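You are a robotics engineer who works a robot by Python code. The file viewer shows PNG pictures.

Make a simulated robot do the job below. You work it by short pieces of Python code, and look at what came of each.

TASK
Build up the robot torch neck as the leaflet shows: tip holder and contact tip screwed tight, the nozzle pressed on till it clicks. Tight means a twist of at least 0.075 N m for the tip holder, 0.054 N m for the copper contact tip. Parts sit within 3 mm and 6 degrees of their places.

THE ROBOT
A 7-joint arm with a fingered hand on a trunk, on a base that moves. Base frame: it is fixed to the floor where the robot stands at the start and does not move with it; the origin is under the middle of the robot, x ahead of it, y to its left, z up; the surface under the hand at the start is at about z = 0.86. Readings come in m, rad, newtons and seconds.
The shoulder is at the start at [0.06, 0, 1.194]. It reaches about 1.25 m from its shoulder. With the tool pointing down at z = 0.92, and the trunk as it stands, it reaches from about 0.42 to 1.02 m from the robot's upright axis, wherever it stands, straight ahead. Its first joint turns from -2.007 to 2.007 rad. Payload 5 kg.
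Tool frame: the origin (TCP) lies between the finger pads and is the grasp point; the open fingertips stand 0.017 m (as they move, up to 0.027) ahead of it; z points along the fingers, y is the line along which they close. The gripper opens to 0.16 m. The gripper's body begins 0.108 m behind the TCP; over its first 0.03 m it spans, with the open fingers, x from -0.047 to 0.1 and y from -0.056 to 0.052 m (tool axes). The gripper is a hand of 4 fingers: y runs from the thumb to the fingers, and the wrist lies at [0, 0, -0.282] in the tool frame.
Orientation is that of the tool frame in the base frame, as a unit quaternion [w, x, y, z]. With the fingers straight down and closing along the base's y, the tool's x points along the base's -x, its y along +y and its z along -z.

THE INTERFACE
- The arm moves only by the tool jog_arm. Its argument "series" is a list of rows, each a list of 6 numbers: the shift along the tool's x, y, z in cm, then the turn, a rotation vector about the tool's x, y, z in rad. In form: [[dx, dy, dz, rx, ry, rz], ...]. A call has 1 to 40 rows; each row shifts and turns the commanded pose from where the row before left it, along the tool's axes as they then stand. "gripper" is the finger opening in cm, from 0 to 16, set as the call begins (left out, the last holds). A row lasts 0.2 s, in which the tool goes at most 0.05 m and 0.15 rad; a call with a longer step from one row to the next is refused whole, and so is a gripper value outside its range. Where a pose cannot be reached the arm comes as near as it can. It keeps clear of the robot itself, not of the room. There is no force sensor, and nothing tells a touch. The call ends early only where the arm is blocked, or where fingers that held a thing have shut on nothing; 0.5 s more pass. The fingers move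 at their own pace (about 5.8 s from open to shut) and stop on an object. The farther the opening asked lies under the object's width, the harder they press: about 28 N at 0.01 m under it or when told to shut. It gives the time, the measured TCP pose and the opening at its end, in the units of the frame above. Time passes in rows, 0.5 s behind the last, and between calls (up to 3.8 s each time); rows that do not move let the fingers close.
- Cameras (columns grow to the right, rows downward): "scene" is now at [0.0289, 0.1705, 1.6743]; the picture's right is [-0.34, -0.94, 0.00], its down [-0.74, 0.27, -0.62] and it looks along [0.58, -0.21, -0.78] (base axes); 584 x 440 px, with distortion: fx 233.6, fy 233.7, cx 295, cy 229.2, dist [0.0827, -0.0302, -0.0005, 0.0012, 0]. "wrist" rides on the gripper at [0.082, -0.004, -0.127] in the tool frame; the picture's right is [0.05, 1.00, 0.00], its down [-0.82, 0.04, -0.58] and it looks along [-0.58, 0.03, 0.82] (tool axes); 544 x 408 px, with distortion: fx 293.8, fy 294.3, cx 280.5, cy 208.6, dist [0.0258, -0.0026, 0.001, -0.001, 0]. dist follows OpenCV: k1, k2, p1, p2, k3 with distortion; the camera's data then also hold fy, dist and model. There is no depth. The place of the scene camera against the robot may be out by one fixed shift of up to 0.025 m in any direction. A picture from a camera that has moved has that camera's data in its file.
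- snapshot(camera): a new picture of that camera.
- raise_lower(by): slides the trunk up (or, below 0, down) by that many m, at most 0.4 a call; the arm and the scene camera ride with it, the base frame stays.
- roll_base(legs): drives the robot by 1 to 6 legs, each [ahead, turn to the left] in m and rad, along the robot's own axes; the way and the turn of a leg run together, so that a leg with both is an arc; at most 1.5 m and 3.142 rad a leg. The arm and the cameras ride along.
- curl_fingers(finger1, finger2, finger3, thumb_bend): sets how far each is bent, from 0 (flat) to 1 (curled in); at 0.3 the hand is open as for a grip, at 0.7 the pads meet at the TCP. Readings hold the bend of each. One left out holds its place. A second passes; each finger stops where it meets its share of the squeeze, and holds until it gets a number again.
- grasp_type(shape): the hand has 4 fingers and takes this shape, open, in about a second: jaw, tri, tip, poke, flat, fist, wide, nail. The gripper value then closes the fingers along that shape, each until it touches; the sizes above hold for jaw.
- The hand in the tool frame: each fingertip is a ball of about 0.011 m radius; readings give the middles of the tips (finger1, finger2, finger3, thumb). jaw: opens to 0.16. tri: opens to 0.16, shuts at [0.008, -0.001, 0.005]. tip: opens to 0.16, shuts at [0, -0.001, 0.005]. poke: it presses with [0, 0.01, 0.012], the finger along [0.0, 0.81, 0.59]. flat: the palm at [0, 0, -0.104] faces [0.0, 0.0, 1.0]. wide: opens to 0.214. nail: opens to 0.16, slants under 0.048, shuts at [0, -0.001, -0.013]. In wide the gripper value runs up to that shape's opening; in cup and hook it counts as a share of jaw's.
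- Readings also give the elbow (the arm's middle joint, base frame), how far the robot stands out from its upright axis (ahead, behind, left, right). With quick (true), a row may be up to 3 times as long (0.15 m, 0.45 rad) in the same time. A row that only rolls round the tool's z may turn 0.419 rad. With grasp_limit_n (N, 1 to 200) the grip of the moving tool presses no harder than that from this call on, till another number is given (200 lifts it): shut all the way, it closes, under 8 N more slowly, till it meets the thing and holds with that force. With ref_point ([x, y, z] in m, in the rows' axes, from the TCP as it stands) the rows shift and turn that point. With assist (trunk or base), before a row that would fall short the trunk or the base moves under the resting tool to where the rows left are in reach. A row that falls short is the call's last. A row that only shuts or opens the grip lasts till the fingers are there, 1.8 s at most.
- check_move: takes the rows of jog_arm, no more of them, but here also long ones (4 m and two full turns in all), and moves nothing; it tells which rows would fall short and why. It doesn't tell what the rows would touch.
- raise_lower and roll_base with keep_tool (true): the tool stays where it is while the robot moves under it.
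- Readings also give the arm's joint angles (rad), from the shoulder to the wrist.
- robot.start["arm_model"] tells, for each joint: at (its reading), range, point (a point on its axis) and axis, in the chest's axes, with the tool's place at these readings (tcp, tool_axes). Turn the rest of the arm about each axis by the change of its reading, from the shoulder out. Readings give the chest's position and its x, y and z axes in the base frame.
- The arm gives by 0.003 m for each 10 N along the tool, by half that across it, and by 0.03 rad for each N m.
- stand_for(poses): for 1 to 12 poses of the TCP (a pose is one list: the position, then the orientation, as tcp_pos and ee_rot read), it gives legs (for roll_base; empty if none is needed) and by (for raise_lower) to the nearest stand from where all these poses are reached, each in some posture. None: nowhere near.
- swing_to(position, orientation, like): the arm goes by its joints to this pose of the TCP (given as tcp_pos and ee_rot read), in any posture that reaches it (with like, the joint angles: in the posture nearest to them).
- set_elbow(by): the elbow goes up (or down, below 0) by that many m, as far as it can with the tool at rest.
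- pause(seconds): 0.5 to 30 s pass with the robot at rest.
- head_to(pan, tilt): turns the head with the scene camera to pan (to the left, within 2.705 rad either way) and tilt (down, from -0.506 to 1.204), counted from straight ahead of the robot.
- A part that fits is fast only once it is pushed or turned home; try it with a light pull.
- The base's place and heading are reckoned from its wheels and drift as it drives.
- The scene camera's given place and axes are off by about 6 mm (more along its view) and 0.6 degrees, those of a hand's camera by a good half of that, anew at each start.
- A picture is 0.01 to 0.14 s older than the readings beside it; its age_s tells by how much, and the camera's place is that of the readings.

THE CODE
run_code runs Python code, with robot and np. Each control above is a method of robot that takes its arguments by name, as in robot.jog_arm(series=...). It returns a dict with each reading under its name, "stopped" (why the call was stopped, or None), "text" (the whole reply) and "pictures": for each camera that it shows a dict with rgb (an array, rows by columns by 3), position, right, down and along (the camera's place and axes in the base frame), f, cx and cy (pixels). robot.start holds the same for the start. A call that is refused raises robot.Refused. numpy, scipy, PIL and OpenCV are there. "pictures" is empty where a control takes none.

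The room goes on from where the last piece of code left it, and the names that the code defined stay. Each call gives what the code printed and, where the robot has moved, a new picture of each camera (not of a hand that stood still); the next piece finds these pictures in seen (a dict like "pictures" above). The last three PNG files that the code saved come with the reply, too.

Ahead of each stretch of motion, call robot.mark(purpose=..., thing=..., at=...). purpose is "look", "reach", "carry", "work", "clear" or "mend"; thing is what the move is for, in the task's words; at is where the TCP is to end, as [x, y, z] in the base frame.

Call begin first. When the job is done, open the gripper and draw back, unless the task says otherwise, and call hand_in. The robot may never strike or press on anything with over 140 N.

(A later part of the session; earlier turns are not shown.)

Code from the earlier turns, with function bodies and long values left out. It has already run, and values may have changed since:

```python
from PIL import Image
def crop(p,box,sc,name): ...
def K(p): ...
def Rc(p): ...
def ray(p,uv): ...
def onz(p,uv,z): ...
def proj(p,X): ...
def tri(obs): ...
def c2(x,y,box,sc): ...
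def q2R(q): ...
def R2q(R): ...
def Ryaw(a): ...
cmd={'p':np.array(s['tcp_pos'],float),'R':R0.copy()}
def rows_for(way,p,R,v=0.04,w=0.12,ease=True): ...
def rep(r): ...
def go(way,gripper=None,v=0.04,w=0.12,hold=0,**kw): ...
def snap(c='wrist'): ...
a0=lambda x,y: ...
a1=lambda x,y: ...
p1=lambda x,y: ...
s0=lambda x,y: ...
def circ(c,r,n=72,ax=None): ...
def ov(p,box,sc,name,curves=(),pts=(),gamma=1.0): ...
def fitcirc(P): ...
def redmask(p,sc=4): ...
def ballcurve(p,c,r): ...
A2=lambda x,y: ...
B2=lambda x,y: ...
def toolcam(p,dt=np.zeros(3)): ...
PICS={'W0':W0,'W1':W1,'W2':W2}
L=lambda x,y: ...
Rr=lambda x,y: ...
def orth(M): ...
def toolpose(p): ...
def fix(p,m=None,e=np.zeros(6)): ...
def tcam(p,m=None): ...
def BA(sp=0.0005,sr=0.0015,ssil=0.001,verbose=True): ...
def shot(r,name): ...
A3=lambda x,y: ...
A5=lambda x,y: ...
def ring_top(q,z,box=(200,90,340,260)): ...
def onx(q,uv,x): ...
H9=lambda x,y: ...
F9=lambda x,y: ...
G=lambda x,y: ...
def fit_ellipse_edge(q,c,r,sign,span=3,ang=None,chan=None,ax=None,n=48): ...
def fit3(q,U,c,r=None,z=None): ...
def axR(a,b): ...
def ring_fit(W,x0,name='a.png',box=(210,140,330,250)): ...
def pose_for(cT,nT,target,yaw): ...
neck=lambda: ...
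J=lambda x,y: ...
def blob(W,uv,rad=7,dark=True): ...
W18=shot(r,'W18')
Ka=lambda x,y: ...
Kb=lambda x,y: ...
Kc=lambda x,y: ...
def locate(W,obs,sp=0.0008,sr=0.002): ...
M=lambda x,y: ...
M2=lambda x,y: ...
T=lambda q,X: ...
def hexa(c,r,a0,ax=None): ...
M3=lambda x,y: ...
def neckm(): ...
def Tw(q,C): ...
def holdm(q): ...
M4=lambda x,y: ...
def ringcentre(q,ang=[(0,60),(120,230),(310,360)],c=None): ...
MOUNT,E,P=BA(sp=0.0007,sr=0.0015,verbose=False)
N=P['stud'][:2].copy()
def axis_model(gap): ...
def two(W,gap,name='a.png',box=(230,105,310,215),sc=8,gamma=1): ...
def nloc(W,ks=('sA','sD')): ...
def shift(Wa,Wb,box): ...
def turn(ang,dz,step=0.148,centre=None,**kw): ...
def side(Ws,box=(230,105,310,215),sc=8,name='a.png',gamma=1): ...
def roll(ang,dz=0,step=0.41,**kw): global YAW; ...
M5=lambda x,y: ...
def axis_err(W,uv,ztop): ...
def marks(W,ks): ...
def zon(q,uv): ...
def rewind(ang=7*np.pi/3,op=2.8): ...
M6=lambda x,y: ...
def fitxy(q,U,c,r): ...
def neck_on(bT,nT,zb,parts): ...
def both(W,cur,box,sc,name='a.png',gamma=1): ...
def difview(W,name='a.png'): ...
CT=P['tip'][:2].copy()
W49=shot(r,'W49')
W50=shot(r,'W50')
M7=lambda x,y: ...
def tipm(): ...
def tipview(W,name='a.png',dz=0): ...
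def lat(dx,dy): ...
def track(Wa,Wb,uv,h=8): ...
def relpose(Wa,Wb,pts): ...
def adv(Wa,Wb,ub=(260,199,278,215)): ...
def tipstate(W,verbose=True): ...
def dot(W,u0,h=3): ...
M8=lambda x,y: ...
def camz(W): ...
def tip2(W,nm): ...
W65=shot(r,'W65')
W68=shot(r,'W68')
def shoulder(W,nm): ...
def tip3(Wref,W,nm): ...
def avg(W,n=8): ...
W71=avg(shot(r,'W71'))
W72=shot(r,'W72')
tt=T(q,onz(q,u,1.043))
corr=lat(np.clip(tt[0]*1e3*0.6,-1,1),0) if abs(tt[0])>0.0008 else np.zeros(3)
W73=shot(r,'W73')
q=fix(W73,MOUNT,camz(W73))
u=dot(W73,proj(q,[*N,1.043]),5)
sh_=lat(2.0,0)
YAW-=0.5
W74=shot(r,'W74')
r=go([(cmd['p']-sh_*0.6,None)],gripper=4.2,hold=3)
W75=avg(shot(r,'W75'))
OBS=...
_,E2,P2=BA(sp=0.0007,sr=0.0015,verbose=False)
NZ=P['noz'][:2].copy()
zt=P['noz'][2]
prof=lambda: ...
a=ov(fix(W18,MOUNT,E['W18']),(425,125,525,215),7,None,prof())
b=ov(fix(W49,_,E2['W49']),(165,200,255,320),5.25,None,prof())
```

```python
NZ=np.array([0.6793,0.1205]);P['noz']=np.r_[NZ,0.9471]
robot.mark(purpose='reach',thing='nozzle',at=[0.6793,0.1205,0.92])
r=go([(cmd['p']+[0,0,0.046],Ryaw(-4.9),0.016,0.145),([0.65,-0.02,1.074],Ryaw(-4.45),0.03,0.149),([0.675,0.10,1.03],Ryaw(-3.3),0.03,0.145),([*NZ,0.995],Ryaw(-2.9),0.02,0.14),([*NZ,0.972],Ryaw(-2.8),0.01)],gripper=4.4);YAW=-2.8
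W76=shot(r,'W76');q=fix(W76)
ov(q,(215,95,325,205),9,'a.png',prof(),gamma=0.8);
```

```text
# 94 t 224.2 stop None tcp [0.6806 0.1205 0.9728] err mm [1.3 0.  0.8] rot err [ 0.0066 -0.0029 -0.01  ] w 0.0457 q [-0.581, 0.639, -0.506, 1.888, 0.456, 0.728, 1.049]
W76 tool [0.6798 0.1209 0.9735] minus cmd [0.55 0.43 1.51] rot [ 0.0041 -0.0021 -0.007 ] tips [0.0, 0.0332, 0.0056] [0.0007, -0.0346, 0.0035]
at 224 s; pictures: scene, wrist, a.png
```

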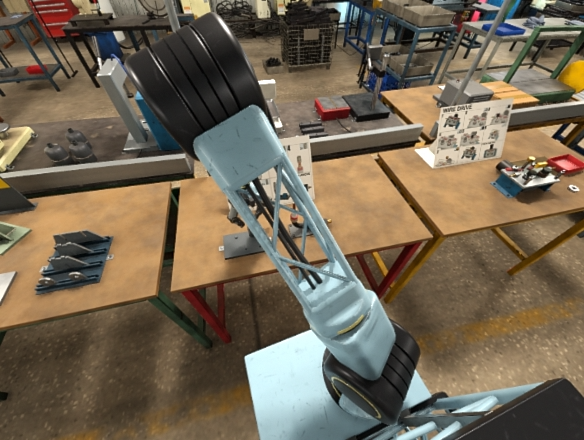

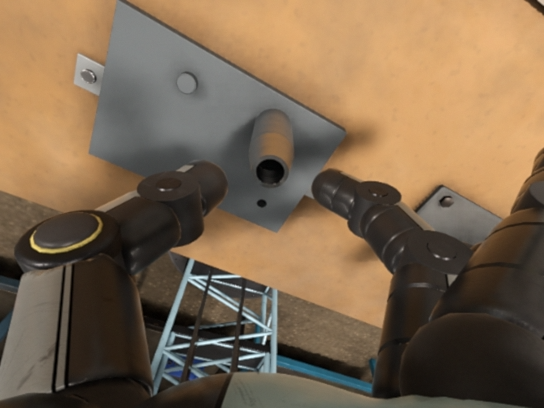

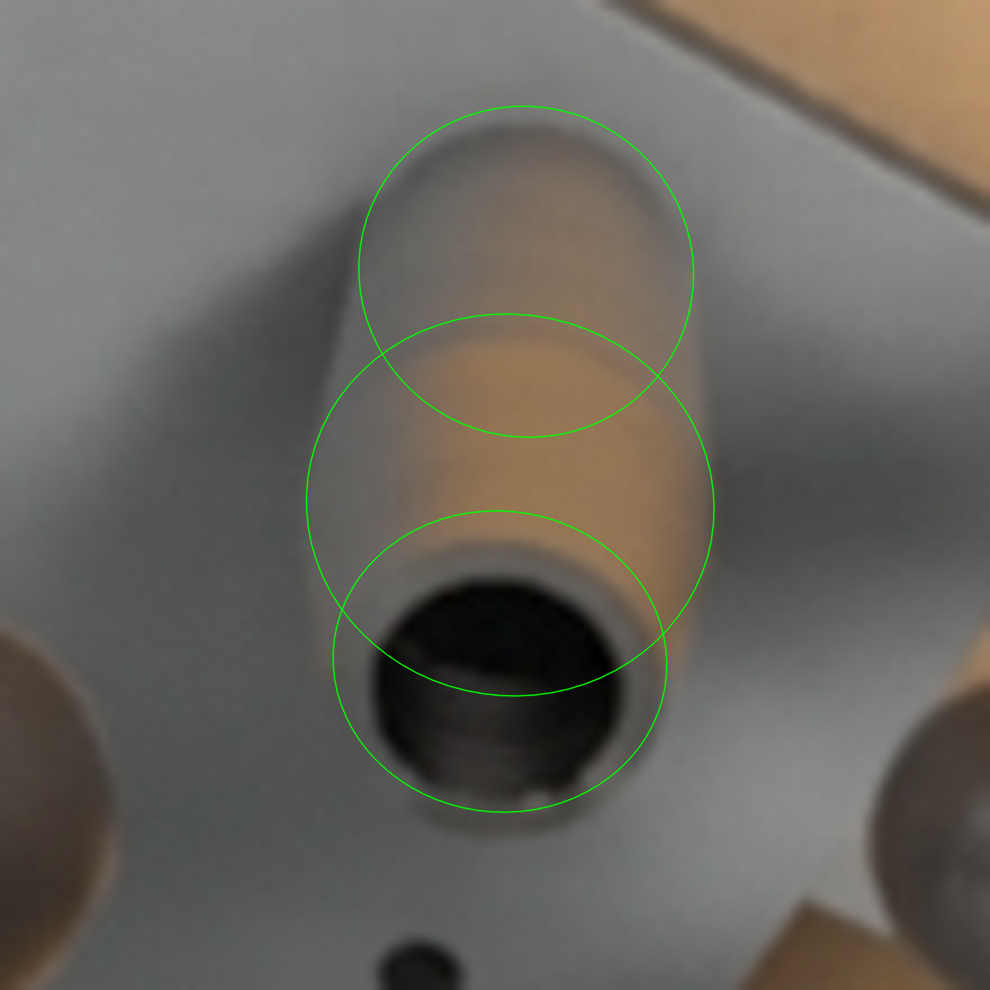

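```python
u=c2(498,690,(215,95),9);P['hole']=np.r_[CT,0.8701]
q=locate(W76,dict(noz=u,corner=(346,131),c4=(276.7,232.3),c3=(88.7,152.3),hole=tuple(blob(W76,(261.5,203),7))))
d=onz(q,u,P['noz'][2])-q['t'];print(d,q['R'].T@d)
tgt=cmd['p']+[d[0],d[1],0];tgt[2]=0.9197
r=go([([tgt[0],tgt[1],0.955],None,0.01),(tgt,None,0.009)],gripper=4.0)
W77=shot(r,'W77');q=fix(W77,MOUNT,camz(W77));zt=q['t'][2]-P['noz'][2];print(zt)
both(W77,[circ([0,0,zt],0.011),circ([0,0,zt],0.0082),circ([0,0,zt+0.077],0.015)],(225,125,315,260),7,gamma=0.8)
```

```text
locate [ 0.48  0.09 -1.55 -1.17  0.44 -2.22] res 1.08 tool-cmd [ 1.02  0.52 -0.04]
[-0.0013 -0.0007 -0.0249] [-0.0015  0.0003  0.0249]
# 95 t 225.9 stop None tcp [0.6777 0.1197 0.9206] err mm [-0.3 -0.1  0.9] rot err [ 0.0043 -0.0013 -0.01  ] w 0.0392 q [-0.541, 0.709, -0.454, 1.901, 0.501, 0.644, 1.011]
W77 tool [0.6777 0.1191 0.9199] minus cmd [-0.32 -0.72  0.18] rot [ 0.0033 -0.0002 -0.0079] tips [0.0001, 0.0299, 0.0055] [-0.0001, -0.0322, 0.0042]
-0.02685813537951831
at 226 s; pictures: scene, wrist, a.png
```

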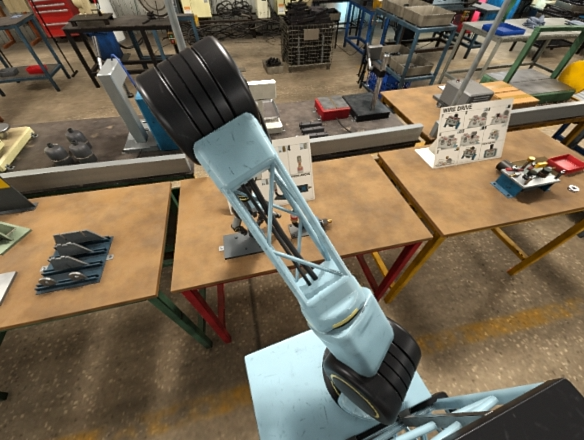

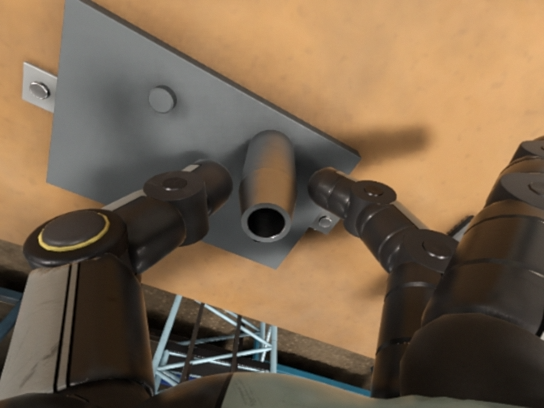

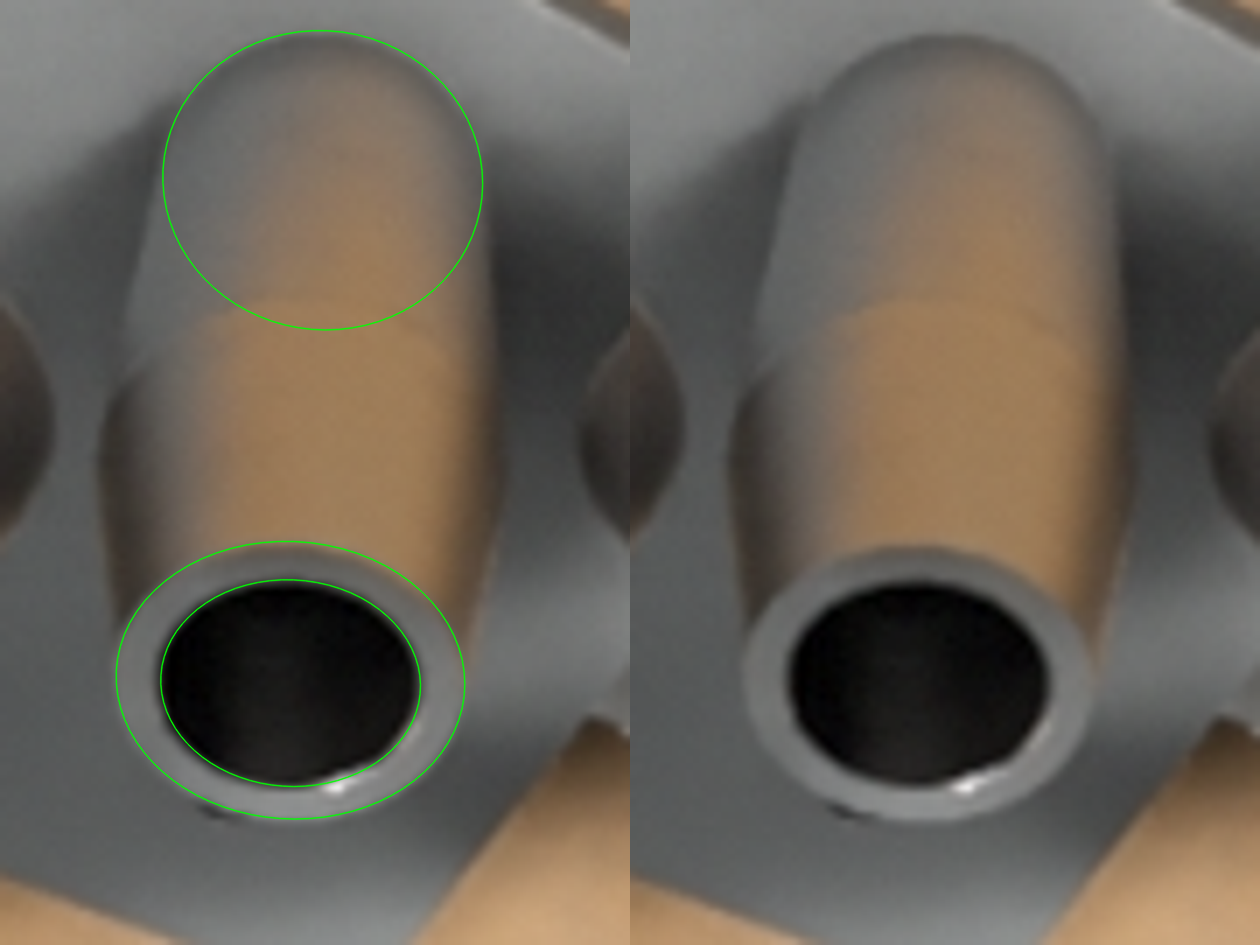

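```python
r=go([],gripper=0,hold=2,grasp_limit_n=14);W78=shot(r,'W78')
print(shift(W77,W78,(246,204,286,242)))
if 0.022<r['width']<0.031:
    robot.mark(purpose='carry',thing='nozzle',at=[0.6424,-0.0617,1.018])
    r=go([(cmd['p']+[0,0,0.018],None,0.006),(cmd['p']+[0,-0.004,0.06],None,0.02),([0.668,0.07,1.08],None,0.03),([0.652,-0.01,1.115],None,0.03),([0.644,-0.054,1.112],None,0.022),([0.6424,-0.0617,1.103],None,0.006)])
    W79=shot(r,'W79');side([W78,W79],box=(225,90,315,250),sc=7,gamma=0.8);print(shift(W77,W79,(246,204,286,242)))
```

```text
# 96 t 227.6 stop None tcp [0.6779 0.12   0.9201] err mm [-0.1  0.2  0.4] rot err [ 0.0046 -0.0033 -0.01  ] w 0.0256 q [-0.541, 0.709, -0.454, 1.901, 0.501, 0.642, 1.011]
W78 tool [0.6779 0.1194 0.9193] minus cmd [-0.06 -0.41 -0.35] rot [ 0.0033 -0.0007 -0.0079] tips [-0.0006, 0.0223, 0.0061] [0.0006, -0.0247, 0.0045]
(array([0.9428, 0.5762]), 0.99)
# 97 t 231.8 stop None tcp [ 0.6424 -0.0596  1.1058] err mm [0.  2.1 2.8] rot err [-0.0016 -0.0023 -0.008 ] w 0.0257 q [-0.41, 0.396, -0.628, 1.939, 0.293, 0.897, 0.873]
W79 tool [ 0.6411 -0.0622  1.1039] minus cmd [-1.27 -0.51  0.87] rot [-0.0005  0.0007 -0.0089] tips [-0.0006, 0.0223, 0.0061] [0.0006, -0.0247, 0.0045]
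(array([ 1.2023, -0.0999]), 0.842)
at 232 s; pictures: scene, wrist, a.png
```

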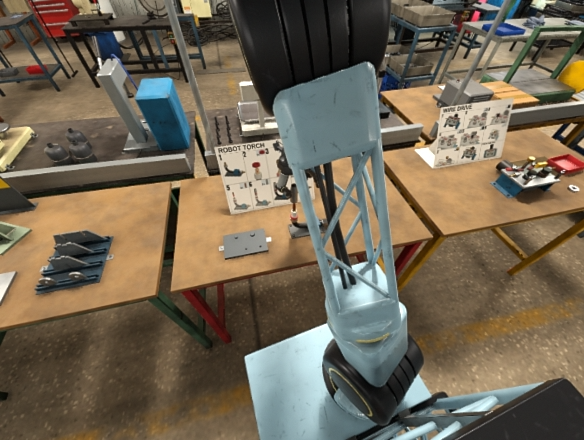

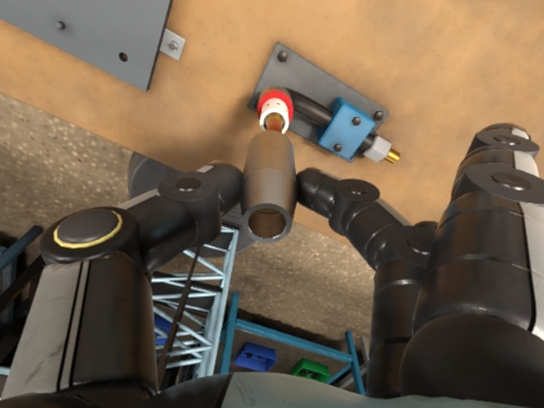

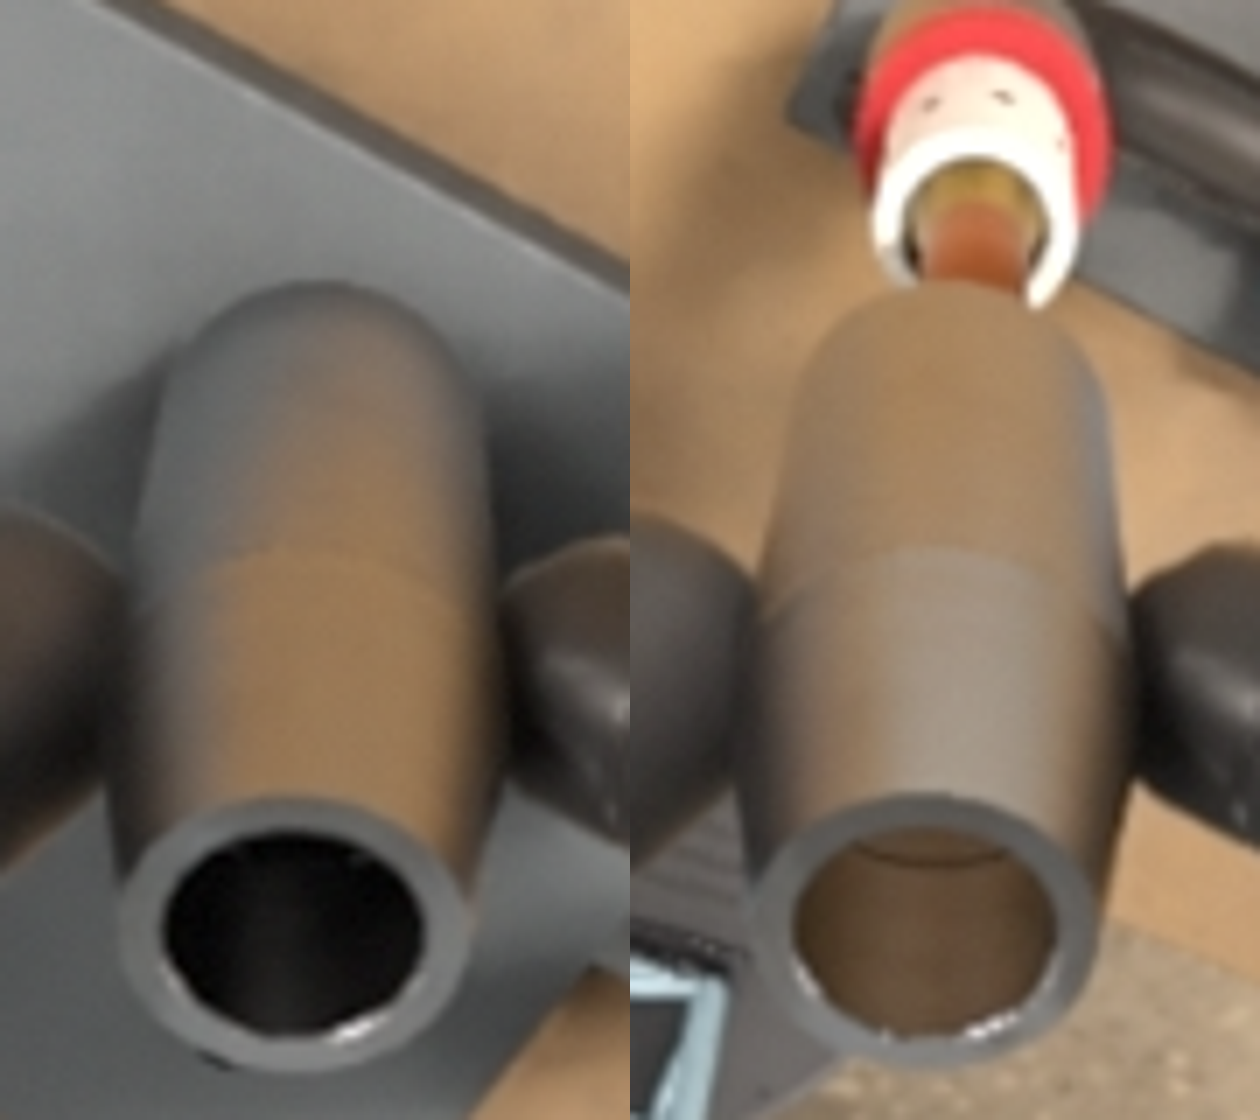

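```python
M9=lambda x,y:c2(x,y,(225,90),7)
qq=tcam(W79);zT=onz(qq,M9(297,931),-0.0269);zB=np.array([-0.0002,-0.0003,0.0501]);print(zT)
def difaxis(W):
    q=fix(W,MOUNT,camz(W));c=np.array([*N,0.998])
    for sp in (3.5,2):
        U=fit_ellipse_edge(q,c,0.0083,1,sp,[(175,360),(0,5)],[0,0,1]);c,sd=fitxy(q,U,c,0.0083)
    print('diffuser - nozzle bottom',np.round((c-Tw(q,zB))*1e3,2),sd);return c-Tw(q,zB)
d=difaxis(W79);assert np.abs(d[:2]).max()<0.004
tgt=cmd['p']+[d[0]*0.8,d[1]*0.8,0];tgt[2]=1.0505
r=go([([tgt[0],tgt[1],1.085],None,0.009),([tgt[0],tgt[1],1.058],None,0.009),(tgt,None,0.004)])
W80=shot(r,'W80')
def nozview(W,name='a.png'):
    q=fix(W,MOUNT,camz(W));zb=Tw(q,zB)[2];print('nozzle bottom z',zb);nz_=q['R'].T@[0,0,-1]
    both(W,neck_on(zB,nz_,zb,[(0.968,0.0115),(0.968,0.016),(0.9591,0.016),(0.9411,0.016)])+[circ(zB,0.015),circ(zT,0.011)],(230,95,312,250),7.5,name)
nozview(W80)
```

```text
[ 0.0001  0.0004 -0.0269]
diffuser - nozzle bottom [  1.11  -1.21 -56.74] 0.169
# 98 t 233.8 stop None tcp [ 0.6419 -0.0634  1.0507] err mm [-1.4 -0.7  0.2] rot err [-0.0016 -0.0023 -0.008 ] w 0.0257 q [-0.384, 0.471, -0.607, 1.974, 0.365, 0.805, 0.808]
W80 tool [ 0.6426 -0.0649  1.0511] minus cmd [-0.69 -2.23  0.64] rot [-0.0022  0.0009 -0.0092] tips [-0.0006, 0.0223, 0.0061] [0.0006, -0.0247, 0.0045]
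nozzle bottom z 1.0008176307474421
at 234 s; pictures: scene, wrist, a.png
```

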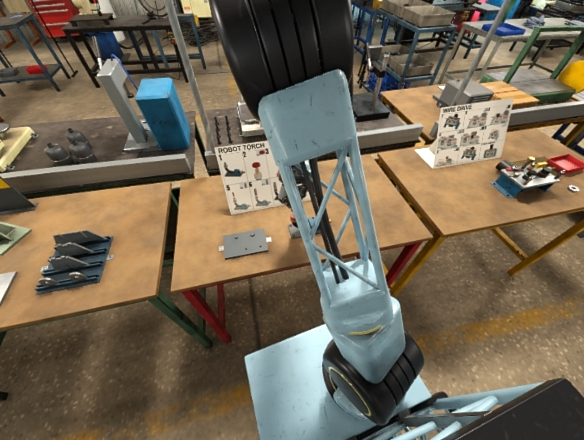

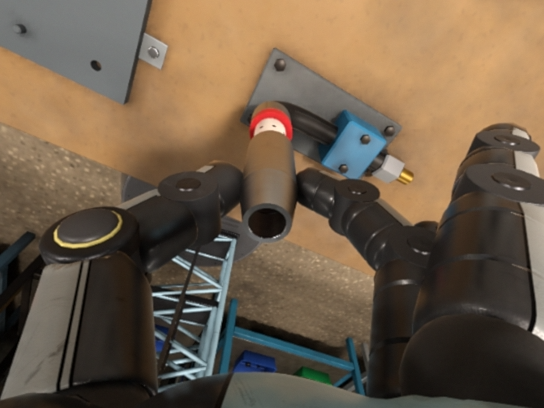

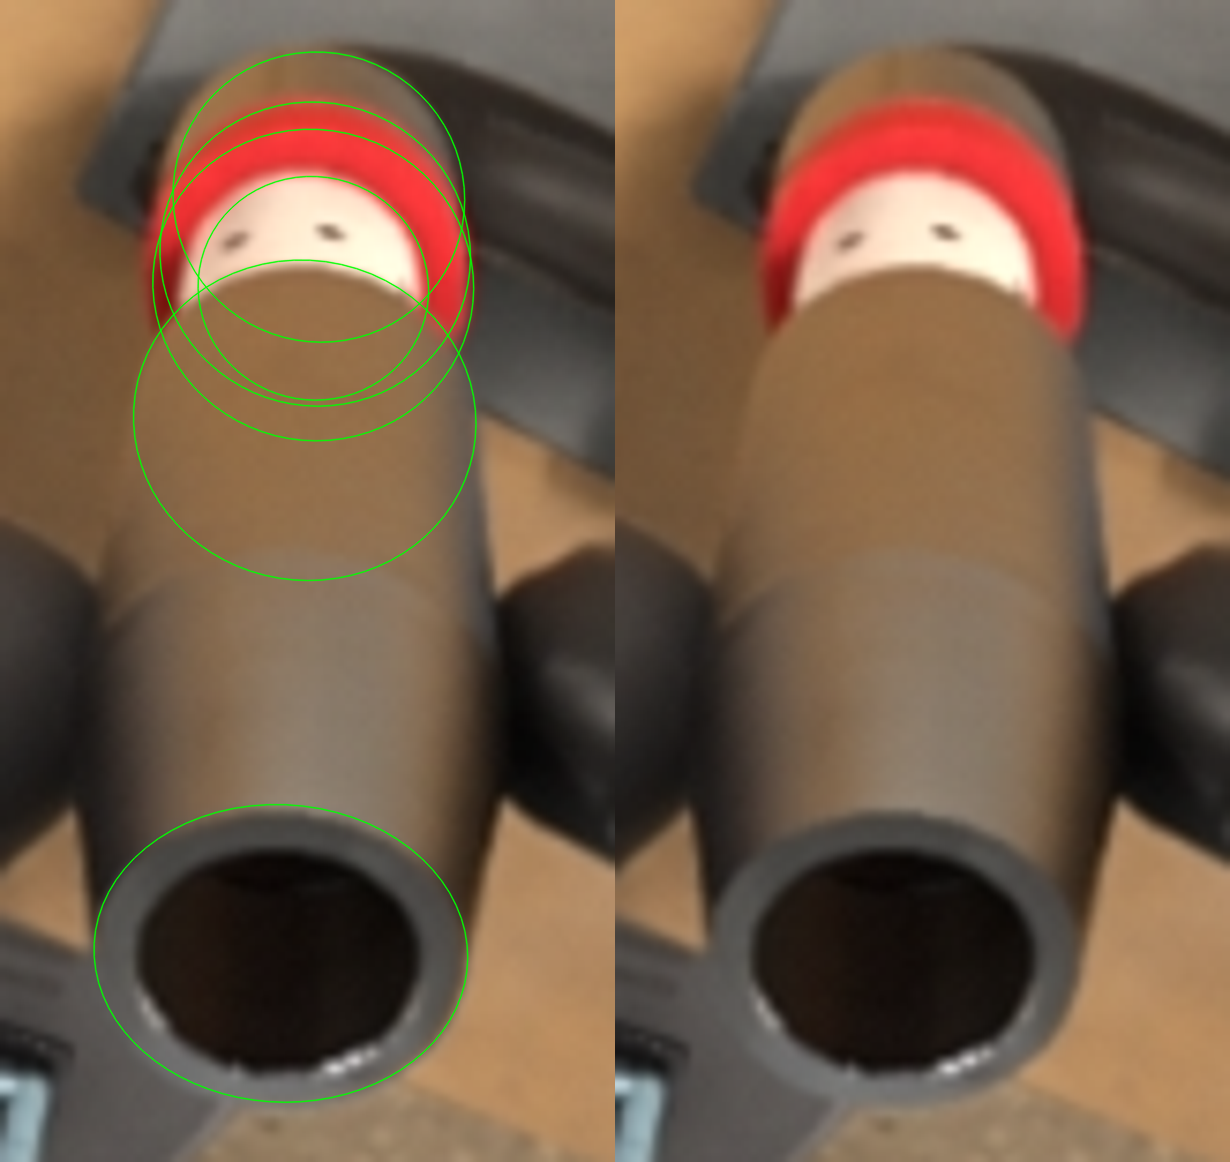

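```python
p=cmd['p']+lat(0.6,-1.1)
r=go([(p+[0,0,-0.0007],None,0.005),(p+[0,0,-0.009],None,0.0021)]);W81=shot(r,'W81');sh=shift(W80,W81,(246,204,286,242));print(sh)
if abs(sh[0][1])<1.0 and r['tcp_pos'][2]-cmd['p'][2]<0.0035:
    r=go([(p+[0,0,-0.026],None,0.0045)]);W81=shot(r,'W81');print(shift(W80,W81,(246,204,286,242)))
nozview(W81)
```

```text
# 99 t 235.1 stop None tcp [ 0.6445 -0.061   1.0423] err mm [1.  0.4 0.8] rot err [-0.0016 -0.0023 -0.008 ] w 0.0257 q [-0.38, 0.482, -0.599, 1.979, 0.375, 0.789, 0.805]
W81 tool [ 0.642  -0.0627  1.0442] minus cmd [-1.53 -1.28  2.67] rot [-0.0014  0.0016 -0.0076] tips [-0.0006, 0.0223, 0.0061] [0.0006, -0.0247, 0.0045]
(array([-0.3109, -0.1766]), 0.993)
# 100 t 236.3 stop None tcp [ 0.6433 -0.0612  1.0273] err mm [-0.2  0.2  2.8] rot err [-0.0016 -0.0023 -0.008 ] w 0.0258 q [-0.367, 0.504, -0.583, 1.988, 0.393, 0.761, 0.789]
W81 tool [ 0.6416 -0.0623  1.0271] minus cmd [-1.86 -0.86  2.62] rot [-0.0029 -0.001  -0.0092] tips [-0.0006, 0.0223, 0.0061] [-0.0005, -0.0248, 0.0035]
(array([ 0.2014, -0.6817]), 0.974)
nozzle bottom z 0.9771086389923153
at 236 s; pictures: scene, wrist, a.png
```

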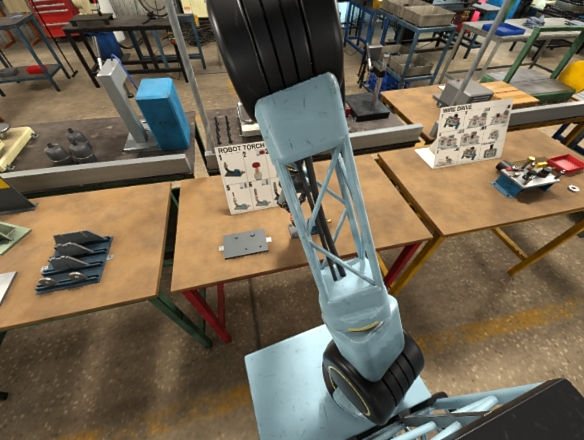

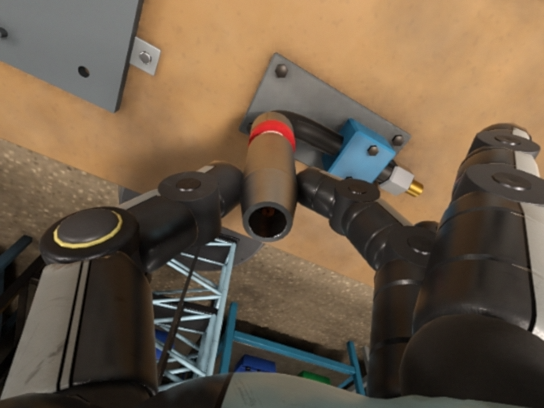

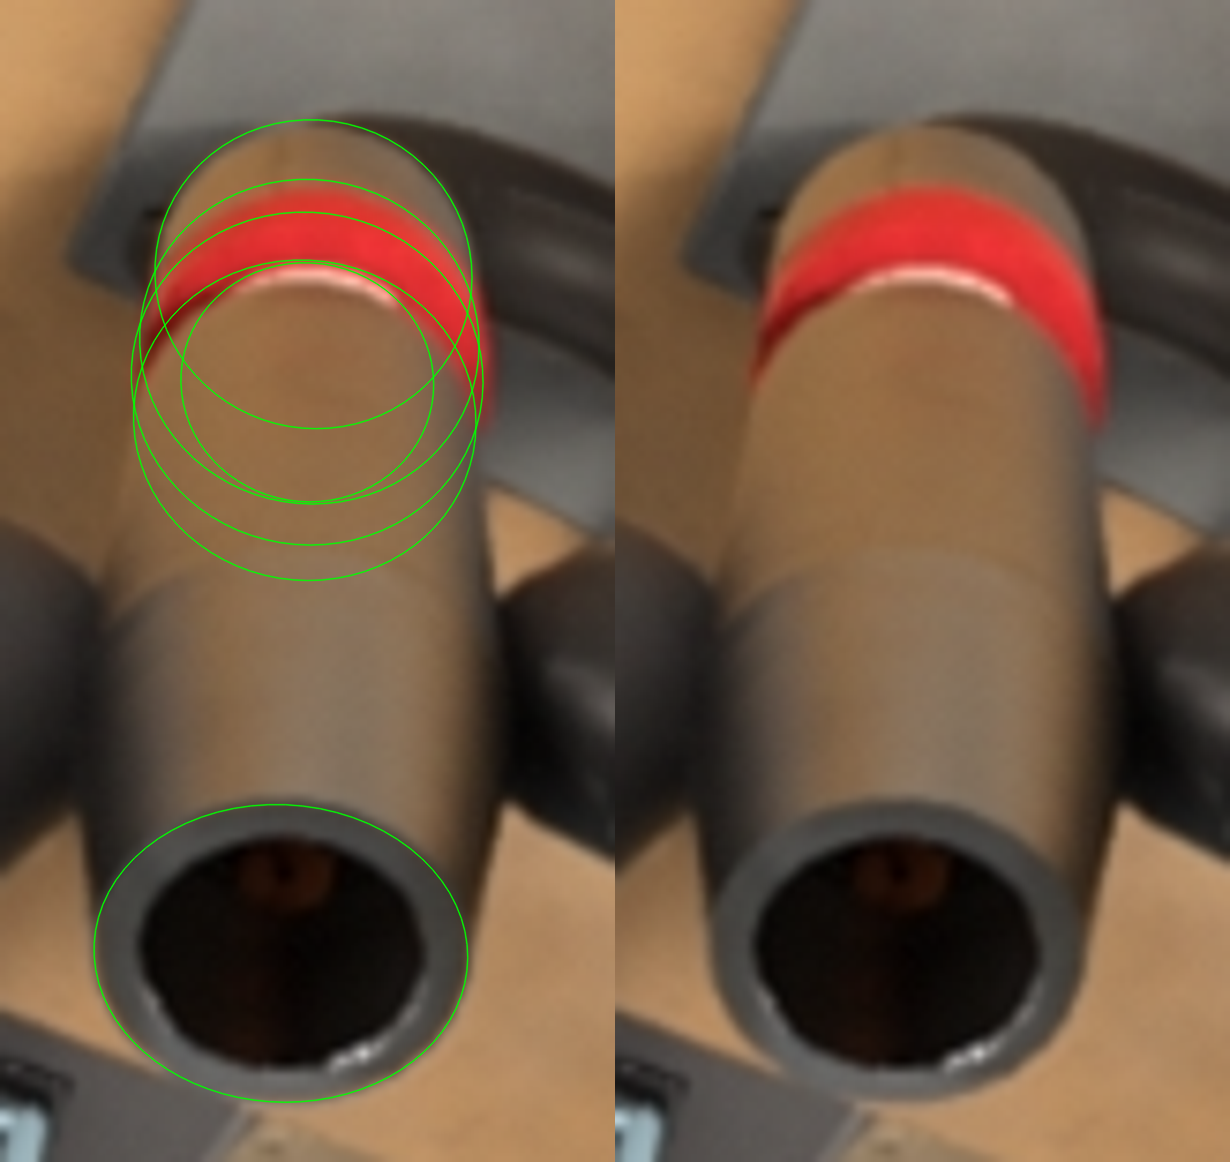

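```python
robot.mark(purpose='work',thing='nozzle',at=[0.6424,-0.0617,1.017])
p=cmd['p']+lat(-0.5,0.2);p[2]=1.0145
r=go([(p,None,0.002)],gripper=0,grasp_limit_n=26);W82=shot(r,'W82');print(shift(W80,W82,(246,204,286,242)))
nozview(W82)
```

```text
# 101 t 237.8 stop None tcp [ 0.6424 -0.0616  1.0202] err mm [-0.7  0.2  5.7] rot err [-0.0013 -0.0043 -0.008 ] w 0.0258 q [-0.361, 0.511, -0.576, 1.993, 0.401, 0.745, 0.782]
W82 tool [ 0.6422 -0.0616  1.0204] minus cmd [-0.88  0.16  5.85] rot [-0.004  -0.0036 -0.008 ] tips [-0.0006, 0.0223, 0.0061] [0.0, -0.023, 0.0035]
(array([3.0206, 1.4865]), 0.959)
nozzle bottom z 0.9701747793022694
at 238 s; pictures: scene, wrist, a.png
```

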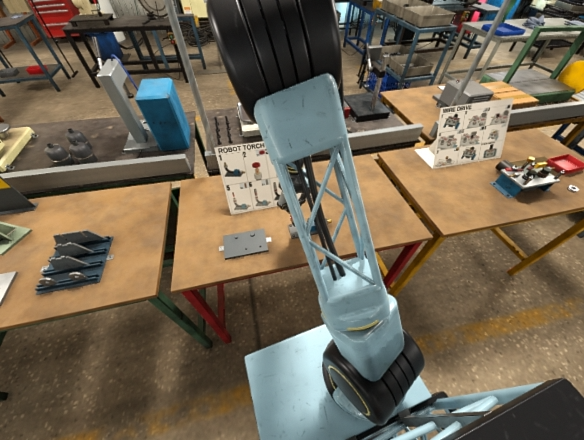

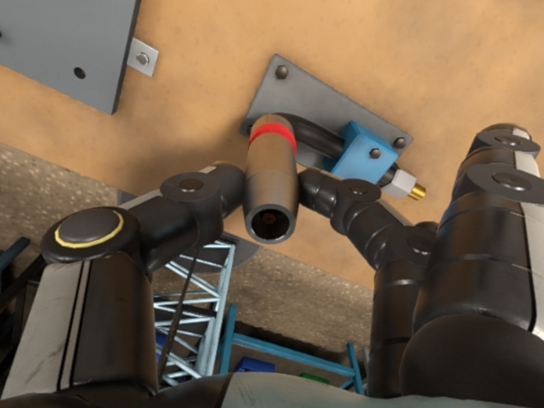

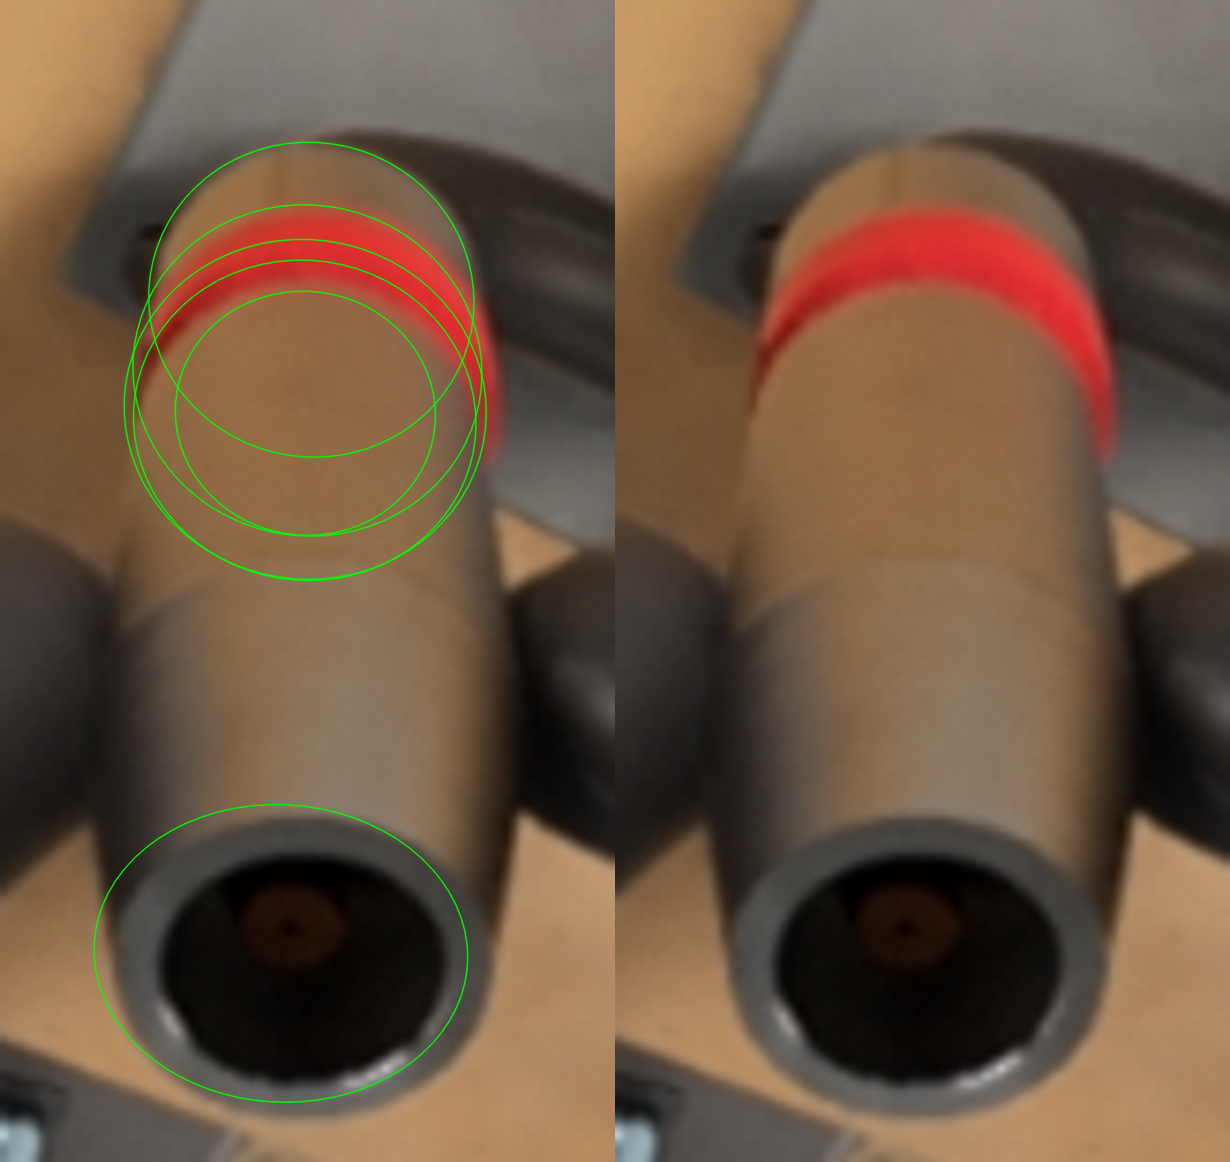

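```python
r=go([(cmd['p']+[0,0,-0.0055],None,0.0015)]);W83=shot(r,'W83');print(shift(W82,W83,(249,206,289,244)))
nozview(W83)
```

```text
# 102 t 238.9 stop None tcp [ 0.6441 -0.0605  1.0156] err mm [1.  1.3 6.6] rot err [-0.0016 -0.0023 -0.006 ] w 0.0258 q [-0.356, 0.52, -0.571, 1.993, 0.407, 0.738, 0.777]
W83 tool [ 0.6428 -0.0631  1.0153] minus cmd [-0.27 -1.33  6.31] rot [-0.0039 -0.0029 -0.0079] tips [-0.0006, 0.0223, 0.0061] [0.0, -0.023, 0.0035]
(array([-0.0657, -0.1404]), 0.918)
nozzle bottom z 0.9653515532400685
at 239 s; pictures: scene, wrist, a.png
```

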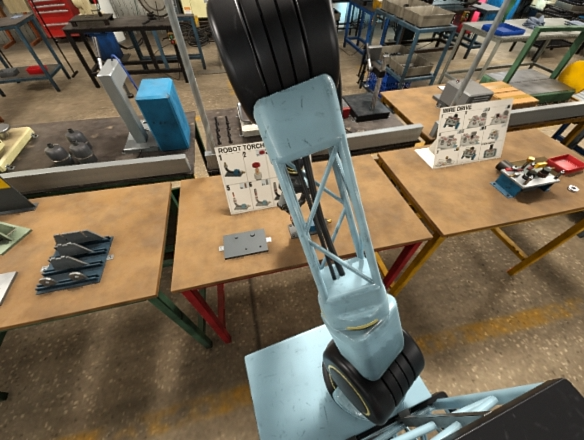

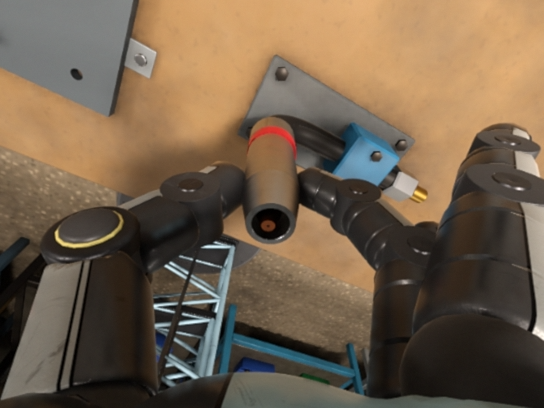

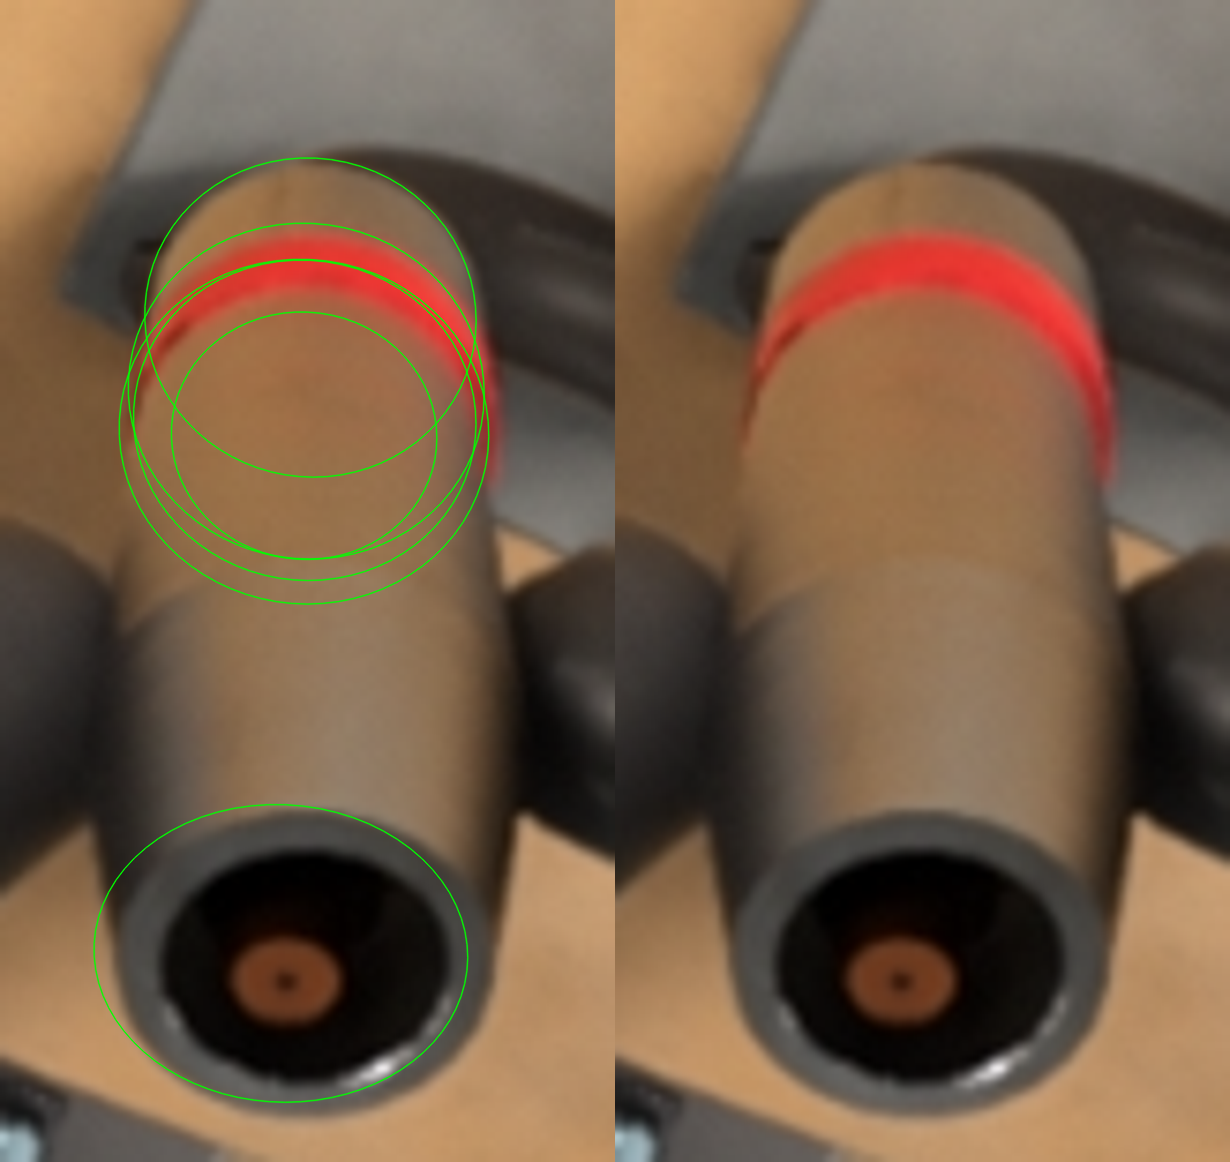

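```python
r=go([(cmd['p']+lat(-0.5,-0.5)+[0,0,-0.0035],None,0.0013)]);W84=shot(r,'W84');print(shift(W83,W84,(249,206,289,244)))
q=fix(W83);LM=[P['sA'],P['sC'],P['corner'],P['c4'],P['hole'],P['tab'],np.r_[N,1.0435],onz(q,(271,127),0.959),onz(q,(400,146),0.87)]
relpose(W83,W84,LM)
nozview(W84)
```

```text
# 103 t 239.8 stop None tcp [ 0.6417 -0.0597  1.014 ] err mm [-0.7  1.8  8.5] rot err [-0.0033 -0.0046 -0.006 ] w 0.0257 q [-0.356, 0.52, -0.569, 1.998, 0.408, 0.731, 0.775]
W84 tool [ 0.6424 -0.0623  1.0134] minus cmd [-0.08 -0.81  7.87] rot [-0.0048 -0.0051 -0.0058] tips [-0.0006, 0.0223, 0.0061] [0.0, -0.023, 0.0035]
(array([-0.3178,  4.1579]), 0.907)
8 pts; move in tool mm [-1.01 -0.77  2.12] rot [-0.002  -0.0012  0.001 ] res 0.32
nozzle bottom z 0.9635817564927085
at 240 s; pictures: scene, wrist, a.png
```

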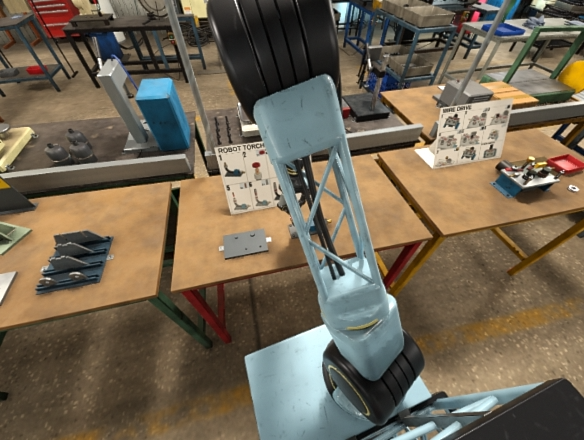

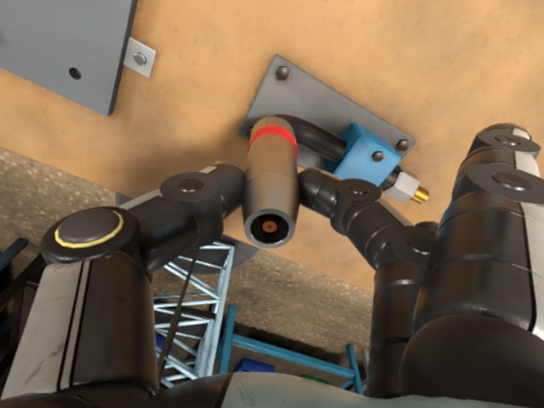

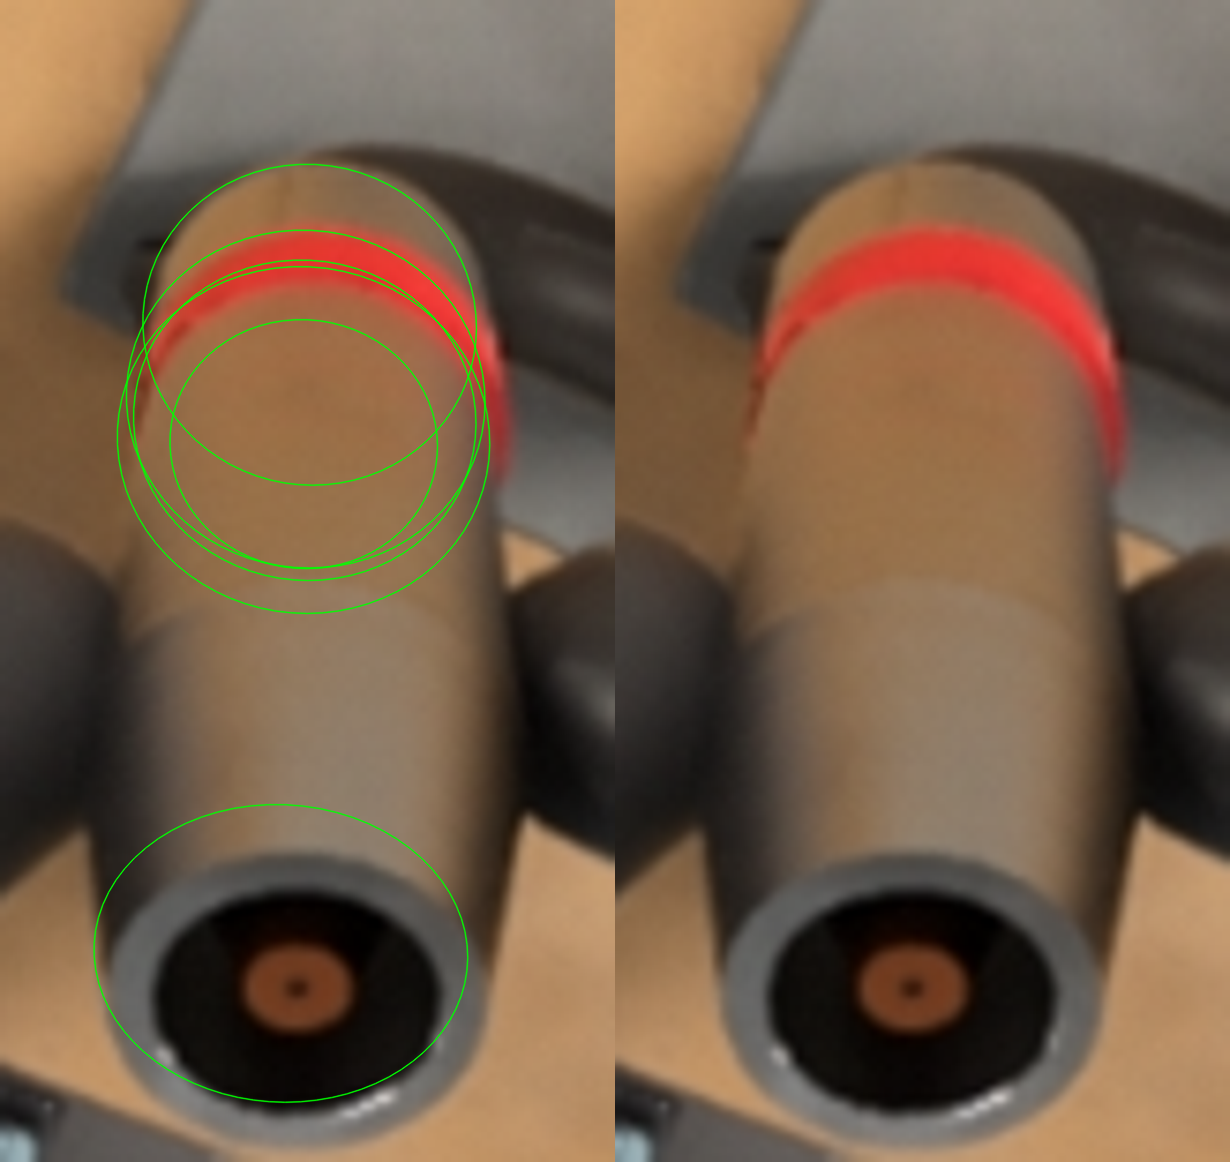

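```python
robot.mark(purpose='work',thing='nozzle',at=[0.6424,-0.0617,1.018])
p=cmd['p'].copy();p[2]=1.013
r=go([(p,None,0.003)]);W85=shot(r,'W85')
r=go([(p,None),(p,None),(p+[0,0,0.004],None,0.001)],gripper=0,grasp_limit_n=3);W86=shot(r,'W86')
relpose(W85,W86,LM)
side([W85,W86],box=(230,95,312,255),sc=7.5)
```

```text
# 104 t 240.5 stop None tcp [ 0.6421 -0.0608  1.0144] err mm [-0.3  0.7  1.4] rot err [-0.0036 -0.0027 -0.008 ] w 0.0256 q [-0.358, 0.517, -0.571, 1.998, 0.403, 0.735, 0.778]
W85 tool [ 0.6422 -0.0626  1.0153] minus cmd [-0.28 -1.11  2.31] rot [-0.0048 -0.0018 -0.0084] tips [-0.0006, 0.0223, 0.0061] [0.0, -0.023, 0.0035]
# 105 t 242.2 stop None tcp [ 0.6412 -0.0615  1.0166] err mm [-1.2 -0.  -0.4] rot err [-0.002  -0.0003 -0.008 ] w 0.0256 q [-0.358, 0.513, -0.572, 1.997, 0.401, 0.742, 0.78]
W86 tool [ 0.6409 -0.0617  1.0174] minus cmd [-1.56 -0.19  0.36] rot [-0.0025  0.0011 -0.0088] tips [0.0003, 0.0226, 0.006] [0.0015, -0.0247, 0.003]
7 pts; move in tool mm [ 0.09  0.05 -2.95] rot [ 0.0016  0.001  -0.0022] res 0.19
at 242 s; pictures: scene, wrist, a.png
```

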